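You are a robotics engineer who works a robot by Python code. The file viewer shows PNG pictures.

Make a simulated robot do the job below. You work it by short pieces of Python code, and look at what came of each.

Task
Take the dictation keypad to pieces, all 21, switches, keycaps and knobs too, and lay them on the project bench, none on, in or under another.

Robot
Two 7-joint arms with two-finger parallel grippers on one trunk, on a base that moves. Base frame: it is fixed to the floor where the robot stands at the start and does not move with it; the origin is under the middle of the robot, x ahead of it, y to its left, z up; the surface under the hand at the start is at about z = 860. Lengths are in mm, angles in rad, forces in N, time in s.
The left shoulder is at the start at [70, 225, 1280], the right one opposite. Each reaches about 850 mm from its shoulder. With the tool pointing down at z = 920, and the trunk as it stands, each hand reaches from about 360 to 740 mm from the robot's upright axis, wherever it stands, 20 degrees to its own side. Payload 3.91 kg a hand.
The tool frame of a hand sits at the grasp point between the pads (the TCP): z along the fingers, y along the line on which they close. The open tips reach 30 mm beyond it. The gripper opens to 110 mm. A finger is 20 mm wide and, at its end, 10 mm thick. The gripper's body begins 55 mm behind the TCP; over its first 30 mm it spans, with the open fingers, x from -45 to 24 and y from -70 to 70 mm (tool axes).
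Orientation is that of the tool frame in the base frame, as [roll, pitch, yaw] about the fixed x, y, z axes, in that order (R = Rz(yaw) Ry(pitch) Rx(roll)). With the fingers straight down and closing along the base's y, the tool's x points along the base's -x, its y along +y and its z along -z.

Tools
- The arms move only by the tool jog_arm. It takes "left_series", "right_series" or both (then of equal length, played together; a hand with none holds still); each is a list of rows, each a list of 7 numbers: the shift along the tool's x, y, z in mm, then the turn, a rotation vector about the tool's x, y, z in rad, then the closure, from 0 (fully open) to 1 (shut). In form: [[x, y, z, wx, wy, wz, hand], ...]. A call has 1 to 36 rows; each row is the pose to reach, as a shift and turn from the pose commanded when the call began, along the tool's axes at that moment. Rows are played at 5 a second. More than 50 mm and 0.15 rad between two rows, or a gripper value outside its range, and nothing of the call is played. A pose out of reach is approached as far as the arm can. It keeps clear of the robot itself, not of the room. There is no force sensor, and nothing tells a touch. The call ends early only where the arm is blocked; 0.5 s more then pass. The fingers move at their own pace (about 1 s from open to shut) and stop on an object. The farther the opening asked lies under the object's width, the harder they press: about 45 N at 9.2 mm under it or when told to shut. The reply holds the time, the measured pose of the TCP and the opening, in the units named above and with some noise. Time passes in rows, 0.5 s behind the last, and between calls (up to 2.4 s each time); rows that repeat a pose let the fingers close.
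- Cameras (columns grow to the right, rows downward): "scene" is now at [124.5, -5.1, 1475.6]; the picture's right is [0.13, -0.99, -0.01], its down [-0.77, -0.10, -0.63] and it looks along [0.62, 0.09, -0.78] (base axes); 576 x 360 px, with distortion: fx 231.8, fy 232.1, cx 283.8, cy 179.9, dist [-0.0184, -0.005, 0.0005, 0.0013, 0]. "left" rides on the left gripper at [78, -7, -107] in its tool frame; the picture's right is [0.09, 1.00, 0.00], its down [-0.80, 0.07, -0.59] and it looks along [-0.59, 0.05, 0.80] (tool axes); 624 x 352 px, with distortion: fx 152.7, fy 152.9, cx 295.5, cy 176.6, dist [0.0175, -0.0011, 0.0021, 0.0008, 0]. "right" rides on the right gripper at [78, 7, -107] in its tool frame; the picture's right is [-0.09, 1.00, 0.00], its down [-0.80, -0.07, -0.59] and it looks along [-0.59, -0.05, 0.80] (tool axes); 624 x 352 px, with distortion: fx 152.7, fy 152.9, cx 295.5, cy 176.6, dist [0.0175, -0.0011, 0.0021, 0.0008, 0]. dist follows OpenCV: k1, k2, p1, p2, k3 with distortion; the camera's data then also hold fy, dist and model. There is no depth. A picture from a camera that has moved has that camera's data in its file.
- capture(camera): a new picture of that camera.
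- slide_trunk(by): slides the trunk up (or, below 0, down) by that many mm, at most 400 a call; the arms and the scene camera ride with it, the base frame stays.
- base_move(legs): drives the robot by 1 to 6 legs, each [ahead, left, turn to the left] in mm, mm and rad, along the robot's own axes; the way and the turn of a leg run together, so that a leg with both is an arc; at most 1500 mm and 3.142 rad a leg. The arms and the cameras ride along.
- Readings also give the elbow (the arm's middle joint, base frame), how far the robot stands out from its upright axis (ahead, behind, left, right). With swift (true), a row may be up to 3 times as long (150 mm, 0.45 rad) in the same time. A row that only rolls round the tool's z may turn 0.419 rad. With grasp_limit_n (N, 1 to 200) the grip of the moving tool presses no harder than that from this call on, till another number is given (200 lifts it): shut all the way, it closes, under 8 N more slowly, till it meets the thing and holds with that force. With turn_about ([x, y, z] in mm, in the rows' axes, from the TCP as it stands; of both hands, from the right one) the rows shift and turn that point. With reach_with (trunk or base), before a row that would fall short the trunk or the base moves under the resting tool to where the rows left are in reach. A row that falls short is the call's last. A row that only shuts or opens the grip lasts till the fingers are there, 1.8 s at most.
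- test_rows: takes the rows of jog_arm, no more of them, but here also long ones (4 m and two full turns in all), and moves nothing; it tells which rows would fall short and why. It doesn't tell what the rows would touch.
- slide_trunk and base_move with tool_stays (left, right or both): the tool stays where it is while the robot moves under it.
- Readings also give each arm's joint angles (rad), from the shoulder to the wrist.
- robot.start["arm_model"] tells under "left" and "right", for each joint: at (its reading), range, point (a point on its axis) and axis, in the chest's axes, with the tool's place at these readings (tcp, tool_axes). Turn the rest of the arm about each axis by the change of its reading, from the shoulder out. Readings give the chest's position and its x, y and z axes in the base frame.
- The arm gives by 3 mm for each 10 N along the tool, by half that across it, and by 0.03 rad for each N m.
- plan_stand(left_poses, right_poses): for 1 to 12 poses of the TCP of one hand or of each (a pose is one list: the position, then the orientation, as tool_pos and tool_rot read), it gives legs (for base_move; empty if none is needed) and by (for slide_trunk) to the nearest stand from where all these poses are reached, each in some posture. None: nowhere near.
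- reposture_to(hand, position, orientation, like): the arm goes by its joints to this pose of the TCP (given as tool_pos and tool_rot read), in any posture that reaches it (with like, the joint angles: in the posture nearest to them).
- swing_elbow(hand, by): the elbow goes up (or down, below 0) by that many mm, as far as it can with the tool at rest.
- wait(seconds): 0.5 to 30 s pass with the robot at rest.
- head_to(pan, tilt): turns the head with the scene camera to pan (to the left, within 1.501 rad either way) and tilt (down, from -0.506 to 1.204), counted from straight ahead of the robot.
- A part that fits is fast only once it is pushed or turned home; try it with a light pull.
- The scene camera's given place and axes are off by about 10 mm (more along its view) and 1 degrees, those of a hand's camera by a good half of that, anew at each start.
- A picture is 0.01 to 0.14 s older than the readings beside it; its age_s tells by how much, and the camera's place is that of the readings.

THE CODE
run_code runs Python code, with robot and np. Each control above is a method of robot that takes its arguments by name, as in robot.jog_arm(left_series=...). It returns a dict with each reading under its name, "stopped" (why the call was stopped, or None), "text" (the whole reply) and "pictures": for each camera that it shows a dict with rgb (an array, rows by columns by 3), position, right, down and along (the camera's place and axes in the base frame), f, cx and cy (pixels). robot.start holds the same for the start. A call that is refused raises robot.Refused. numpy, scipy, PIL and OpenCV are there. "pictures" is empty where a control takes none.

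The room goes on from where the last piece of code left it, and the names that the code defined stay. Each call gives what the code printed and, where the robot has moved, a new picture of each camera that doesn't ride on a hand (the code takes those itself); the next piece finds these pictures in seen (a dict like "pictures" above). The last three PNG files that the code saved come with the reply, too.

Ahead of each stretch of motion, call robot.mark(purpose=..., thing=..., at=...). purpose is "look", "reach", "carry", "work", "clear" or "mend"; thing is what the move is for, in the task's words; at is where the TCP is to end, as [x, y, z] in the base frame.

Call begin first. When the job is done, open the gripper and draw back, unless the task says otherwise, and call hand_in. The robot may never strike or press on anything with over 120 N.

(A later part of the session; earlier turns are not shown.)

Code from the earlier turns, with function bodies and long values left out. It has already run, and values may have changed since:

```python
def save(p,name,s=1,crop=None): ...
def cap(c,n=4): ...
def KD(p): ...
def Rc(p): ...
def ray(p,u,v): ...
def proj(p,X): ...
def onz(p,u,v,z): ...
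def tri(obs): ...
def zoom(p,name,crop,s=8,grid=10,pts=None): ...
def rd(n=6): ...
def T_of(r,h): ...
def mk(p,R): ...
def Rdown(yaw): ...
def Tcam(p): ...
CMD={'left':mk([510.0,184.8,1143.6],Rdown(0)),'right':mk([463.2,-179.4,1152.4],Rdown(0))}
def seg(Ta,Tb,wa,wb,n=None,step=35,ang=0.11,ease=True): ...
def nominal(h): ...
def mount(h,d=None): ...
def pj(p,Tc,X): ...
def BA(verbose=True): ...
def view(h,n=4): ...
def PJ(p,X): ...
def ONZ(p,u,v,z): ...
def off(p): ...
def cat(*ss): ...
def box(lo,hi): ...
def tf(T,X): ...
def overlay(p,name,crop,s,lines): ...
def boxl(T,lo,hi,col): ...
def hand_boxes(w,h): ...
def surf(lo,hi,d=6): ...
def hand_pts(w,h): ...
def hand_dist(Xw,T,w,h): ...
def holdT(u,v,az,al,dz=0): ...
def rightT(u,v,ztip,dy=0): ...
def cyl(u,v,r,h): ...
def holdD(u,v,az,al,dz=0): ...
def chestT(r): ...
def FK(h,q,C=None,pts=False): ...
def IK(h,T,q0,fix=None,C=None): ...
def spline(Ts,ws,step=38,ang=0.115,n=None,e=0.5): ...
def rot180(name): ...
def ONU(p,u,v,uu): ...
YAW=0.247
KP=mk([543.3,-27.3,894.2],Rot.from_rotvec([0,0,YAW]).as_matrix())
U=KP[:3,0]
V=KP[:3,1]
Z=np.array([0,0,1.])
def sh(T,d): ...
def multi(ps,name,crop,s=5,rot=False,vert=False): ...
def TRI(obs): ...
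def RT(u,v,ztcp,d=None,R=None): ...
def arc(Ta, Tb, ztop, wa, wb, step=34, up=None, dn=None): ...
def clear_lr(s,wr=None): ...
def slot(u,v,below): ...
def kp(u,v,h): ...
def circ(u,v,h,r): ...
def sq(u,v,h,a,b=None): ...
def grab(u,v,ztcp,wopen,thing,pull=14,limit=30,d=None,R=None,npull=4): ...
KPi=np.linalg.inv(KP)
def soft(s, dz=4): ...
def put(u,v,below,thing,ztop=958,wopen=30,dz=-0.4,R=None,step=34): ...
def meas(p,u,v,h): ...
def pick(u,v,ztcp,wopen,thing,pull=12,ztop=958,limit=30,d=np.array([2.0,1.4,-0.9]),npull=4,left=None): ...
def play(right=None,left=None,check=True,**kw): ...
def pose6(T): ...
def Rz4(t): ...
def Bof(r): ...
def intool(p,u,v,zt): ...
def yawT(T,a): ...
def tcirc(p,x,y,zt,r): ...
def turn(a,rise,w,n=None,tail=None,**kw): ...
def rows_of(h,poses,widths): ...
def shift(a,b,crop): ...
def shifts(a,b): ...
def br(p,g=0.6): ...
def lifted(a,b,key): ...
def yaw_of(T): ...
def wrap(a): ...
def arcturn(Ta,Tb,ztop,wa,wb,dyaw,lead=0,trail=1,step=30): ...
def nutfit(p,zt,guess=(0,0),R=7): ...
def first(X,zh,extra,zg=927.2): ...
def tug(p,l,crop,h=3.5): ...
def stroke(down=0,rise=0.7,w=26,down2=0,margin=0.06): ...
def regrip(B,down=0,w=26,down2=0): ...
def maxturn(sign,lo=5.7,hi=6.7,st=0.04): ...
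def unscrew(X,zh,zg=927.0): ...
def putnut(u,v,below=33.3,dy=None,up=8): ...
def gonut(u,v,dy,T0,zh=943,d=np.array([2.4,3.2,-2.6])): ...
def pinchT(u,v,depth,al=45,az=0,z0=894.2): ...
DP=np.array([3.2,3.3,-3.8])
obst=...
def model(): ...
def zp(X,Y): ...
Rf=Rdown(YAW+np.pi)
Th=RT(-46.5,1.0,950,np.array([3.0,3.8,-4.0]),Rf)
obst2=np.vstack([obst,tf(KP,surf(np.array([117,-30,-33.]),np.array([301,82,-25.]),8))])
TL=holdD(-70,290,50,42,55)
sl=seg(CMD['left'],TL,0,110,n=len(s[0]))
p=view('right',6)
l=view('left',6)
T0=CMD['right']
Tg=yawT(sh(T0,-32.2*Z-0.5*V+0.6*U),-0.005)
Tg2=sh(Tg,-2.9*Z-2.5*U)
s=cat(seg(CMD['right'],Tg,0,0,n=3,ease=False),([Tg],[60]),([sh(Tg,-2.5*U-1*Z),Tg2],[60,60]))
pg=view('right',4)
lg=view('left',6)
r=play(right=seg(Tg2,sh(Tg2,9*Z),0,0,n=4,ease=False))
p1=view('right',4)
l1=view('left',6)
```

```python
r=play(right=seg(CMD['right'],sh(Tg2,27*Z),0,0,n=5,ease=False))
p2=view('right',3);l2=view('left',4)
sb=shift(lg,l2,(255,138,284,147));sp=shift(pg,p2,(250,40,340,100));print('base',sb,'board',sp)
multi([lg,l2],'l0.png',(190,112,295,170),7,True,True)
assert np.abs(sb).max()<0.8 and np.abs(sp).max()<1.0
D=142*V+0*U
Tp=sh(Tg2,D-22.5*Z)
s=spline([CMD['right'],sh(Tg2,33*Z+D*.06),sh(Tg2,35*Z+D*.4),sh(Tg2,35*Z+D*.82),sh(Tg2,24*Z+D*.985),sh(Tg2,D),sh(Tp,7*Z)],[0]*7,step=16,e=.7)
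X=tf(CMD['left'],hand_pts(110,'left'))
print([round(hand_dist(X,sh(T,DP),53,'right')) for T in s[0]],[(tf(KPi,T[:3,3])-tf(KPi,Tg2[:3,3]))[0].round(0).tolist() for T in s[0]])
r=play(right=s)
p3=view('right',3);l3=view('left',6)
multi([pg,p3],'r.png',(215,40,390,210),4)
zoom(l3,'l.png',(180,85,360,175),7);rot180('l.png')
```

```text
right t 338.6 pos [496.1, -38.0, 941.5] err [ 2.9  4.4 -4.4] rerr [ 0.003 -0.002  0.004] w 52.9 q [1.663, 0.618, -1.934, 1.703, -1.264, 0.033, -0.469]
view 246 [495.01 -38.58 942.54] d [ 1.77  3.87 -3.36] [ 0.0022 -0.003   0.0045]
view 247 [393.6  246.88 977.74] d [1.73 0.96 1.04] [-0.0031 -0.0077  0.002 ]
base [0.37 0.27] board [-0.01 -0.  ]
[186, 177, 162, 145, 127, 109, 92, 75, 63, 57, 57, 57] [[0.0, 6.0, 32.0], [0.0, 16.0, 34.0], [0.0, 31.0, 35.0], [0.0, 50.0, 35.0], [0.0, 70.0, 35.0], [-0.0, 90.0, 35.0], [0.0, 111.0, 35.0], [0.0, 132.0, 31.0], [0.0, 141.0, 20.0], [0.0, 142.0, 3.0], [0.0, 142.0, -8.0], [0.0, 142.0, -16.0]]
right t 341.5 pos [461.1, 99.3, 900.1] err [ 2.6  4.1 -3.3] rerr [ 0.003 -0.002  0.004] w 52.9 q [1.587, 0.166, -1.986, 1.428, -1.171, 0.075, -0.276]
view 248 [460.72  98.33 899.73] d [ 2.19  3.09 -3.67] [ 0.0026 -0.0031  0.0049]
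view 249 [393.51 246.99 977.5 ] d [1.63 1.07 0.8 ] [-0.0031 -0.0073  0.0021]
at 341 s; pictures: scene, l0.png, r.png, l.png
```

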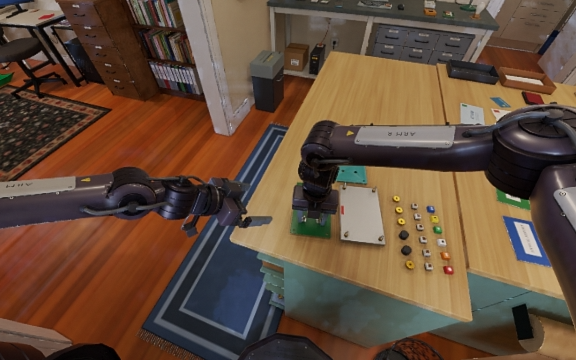

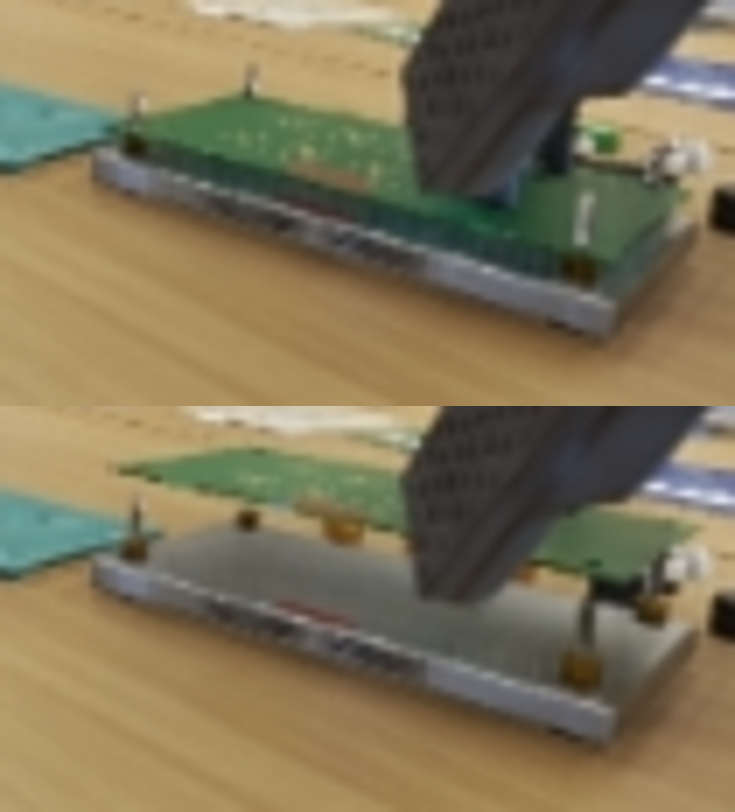

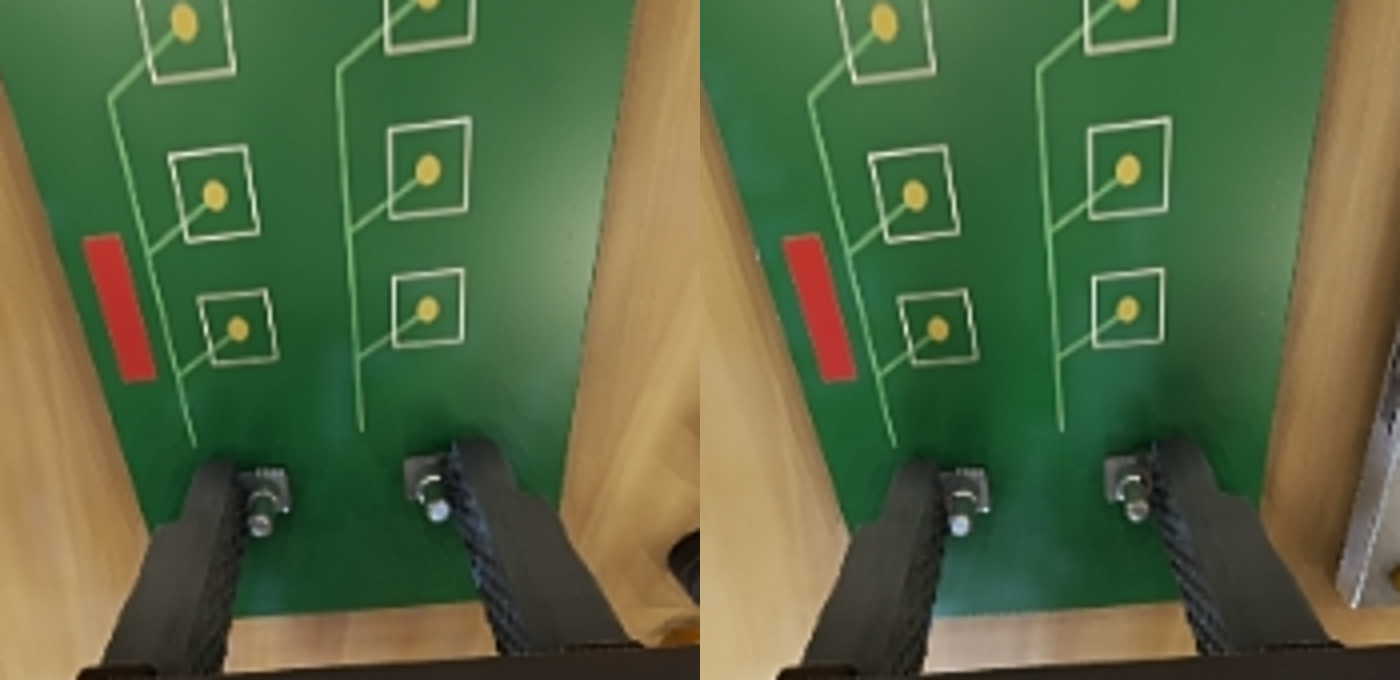

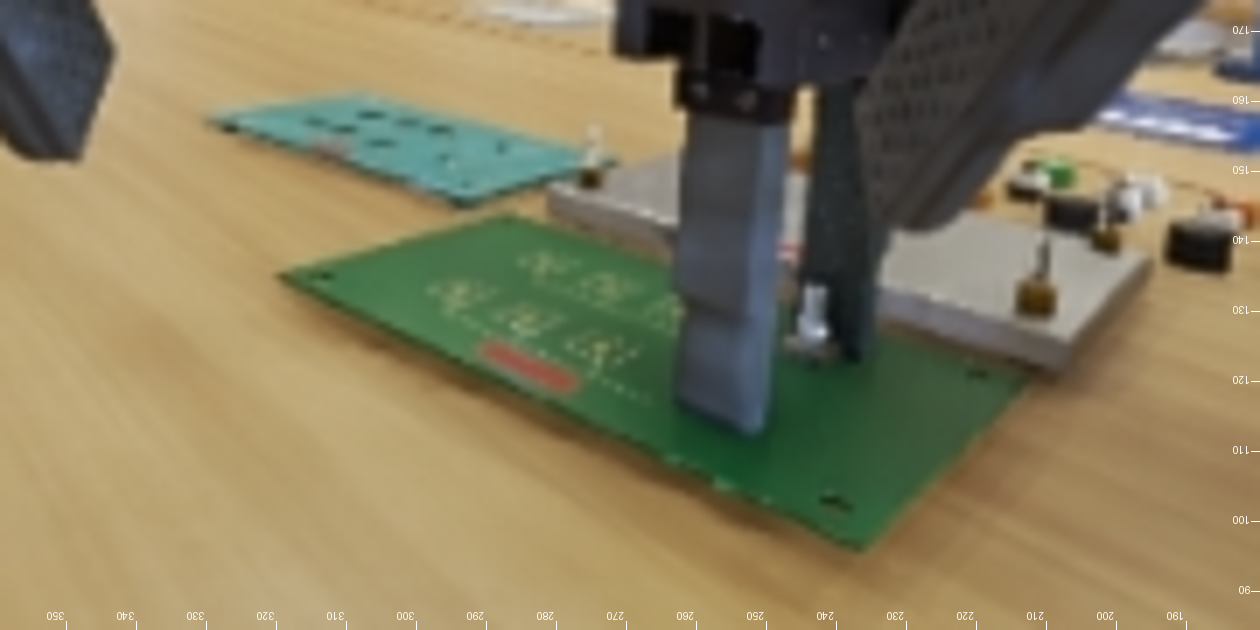

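```python
T0=CMD['right'];Tq=sh(T0,-7.8*Z)
r=play(right=seg(T0,Tq,0,0,n=3))
l4=view('left',4)
robot.mark(purpose='clear',thing='circuit board',at=[440,-130,1100])
r=play(right=([Tq],[64]))
l5=view('left',4);print(shift(l4,l5,(290,112,325,140)))
Te=mk([440,-130,1100],Tq[:3,:3])
s=spline([Tq,sh(Tq,22*Z),sh(Tq,85*Z-12*V),Te],[64,64,80,110],step=32)
TL=sh(CMD['left'],[-10,15,70])
r=play(right=s,left=seg(CMD['left'],TL,110,110,n=len(s[0])))
sc=cap('scene',8);pr=view('right',4);pl=view('left',4)
zoom(sc,'s.png',(270,130,480,300),6,grid=0)
zoom(pr,'r.png',(130,0,500,210),4,grid=0)
zoom(pl,'l.png',(140,60,400,190),5,grid=0);rot180('l.png')
```

```text
right t 342.3 pos [461.3, 98.9, 893.0] err [ 2.8  3.7 -2.6] rerr [ 0.001 -0.003  0.004] w 52.9 q [1.573, 0.162, -1.995, 1.415, -1.162, 0.066, -0.281]
view 250 [393.61 246.89 977.73] d [1.73 0.97 1.03] [-0.0029 -0.0077  0.0021]
right t 343.3 pos [461.4, 99.1, 893.0] err [ 2.9  3.9 -2.6] rerr [ 0.004 -0.003  0.005] w 64.2 q [1.573, 0.162, -1.995, 1.417, -1.161, 0.065, -0.281]
view 251 [393.61 246.89 977.63] d [1.73 0.97 0.92] [-0.0031 -0.0076  0.0021]
[-0.11  0.07]
right t 346.0 pos [442.2, -125.0, 1097.5] err [ 2.2  5.  -2.5] rerr [ 0.003 -0.004  0.01 ] w 107.9 q [2.318, 0.894, -2.159, 2.135, -1.365, 0.386, -0.408]
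left t 346.0 pos [382.5, 263.7, 1043.8] err [ 0.6  2.8 -2.9] rerr [-0.002 -0.01   0.001] w 110.1 q [1.796, 1.428, -2.058, 2.279, -0.501, -0.04, 1.424]
view 252 [ 442.36 -126.57 1095.45] d [ 2.36  3.43 -4.55] [ 0.0006 -0.0058  0.0087]
view 253 [ 382.12  262.21 1045.34] d [ 0.25  1.29 -1.37] [-0.0021 -0.0083  0.0022]
at 346 s; pictures: scene, s.png, r.png, l.png
```

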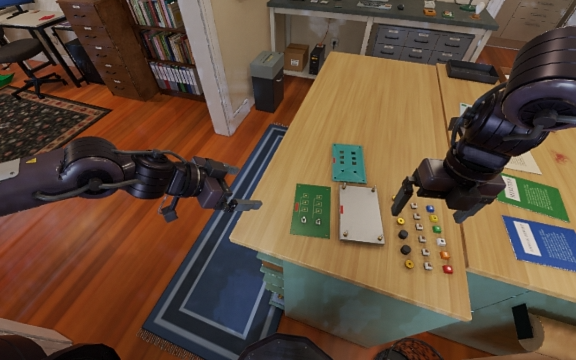

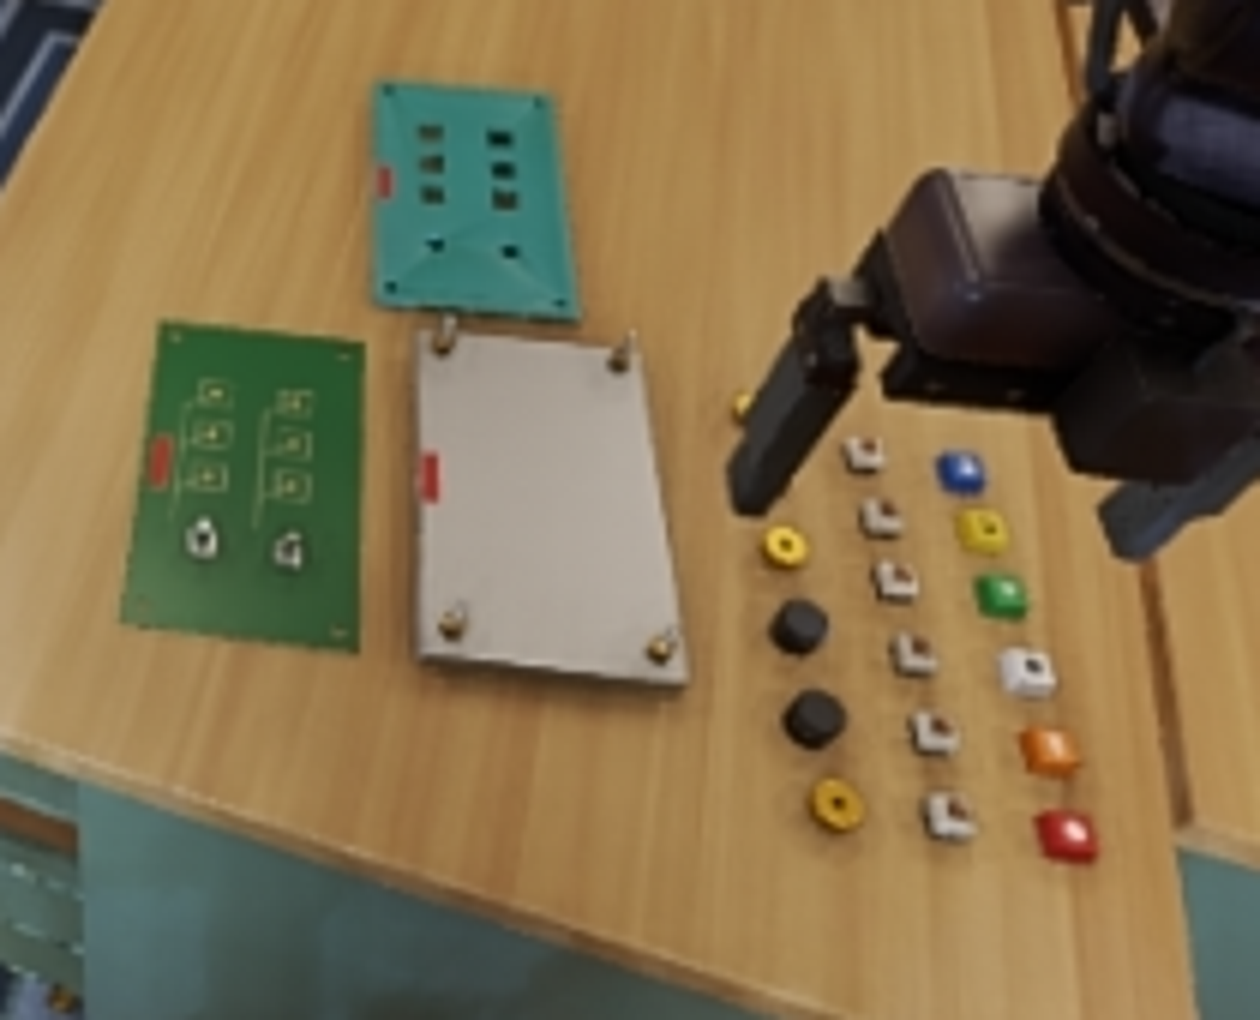

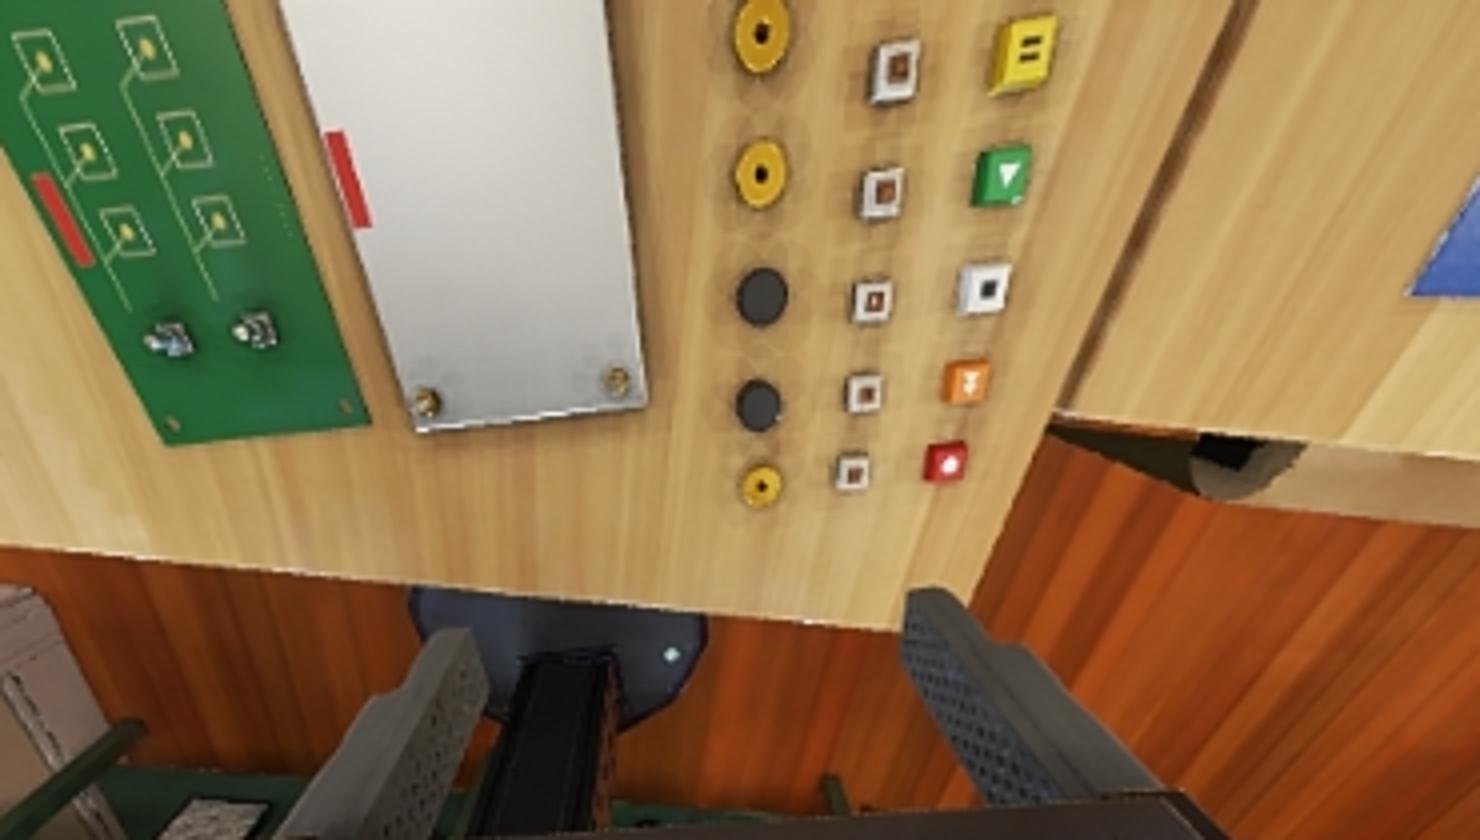

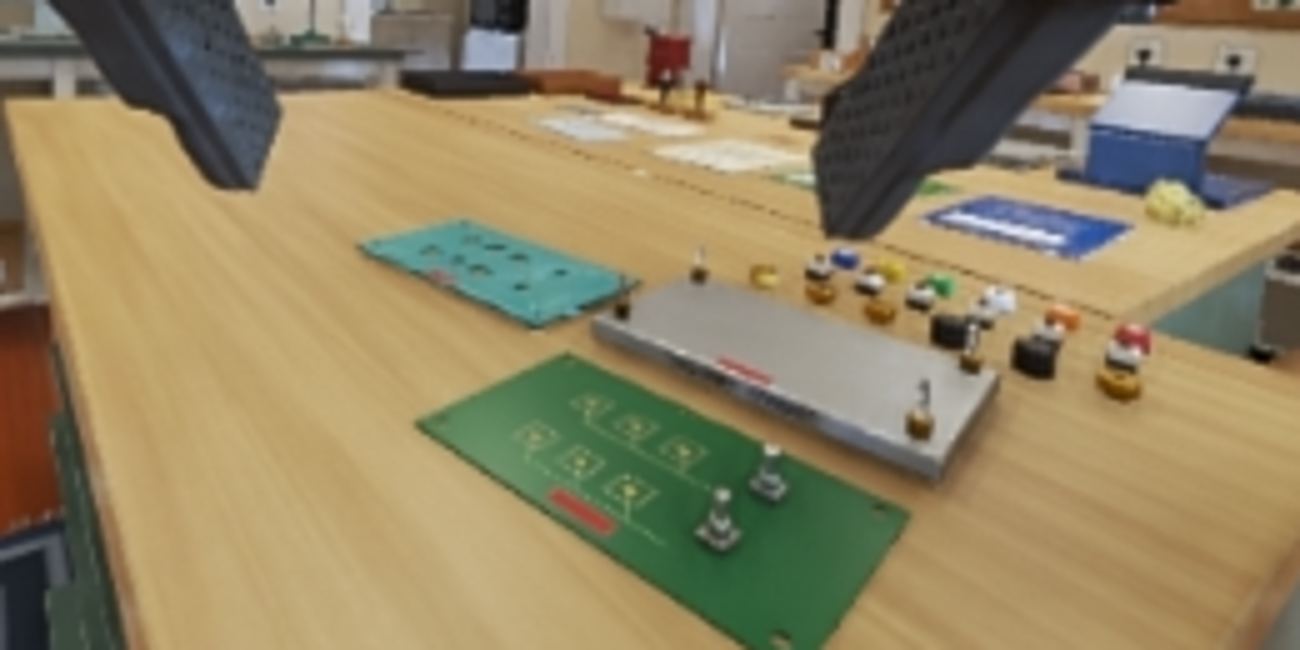

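Request:
hand_in()

```text
Handed in.
```

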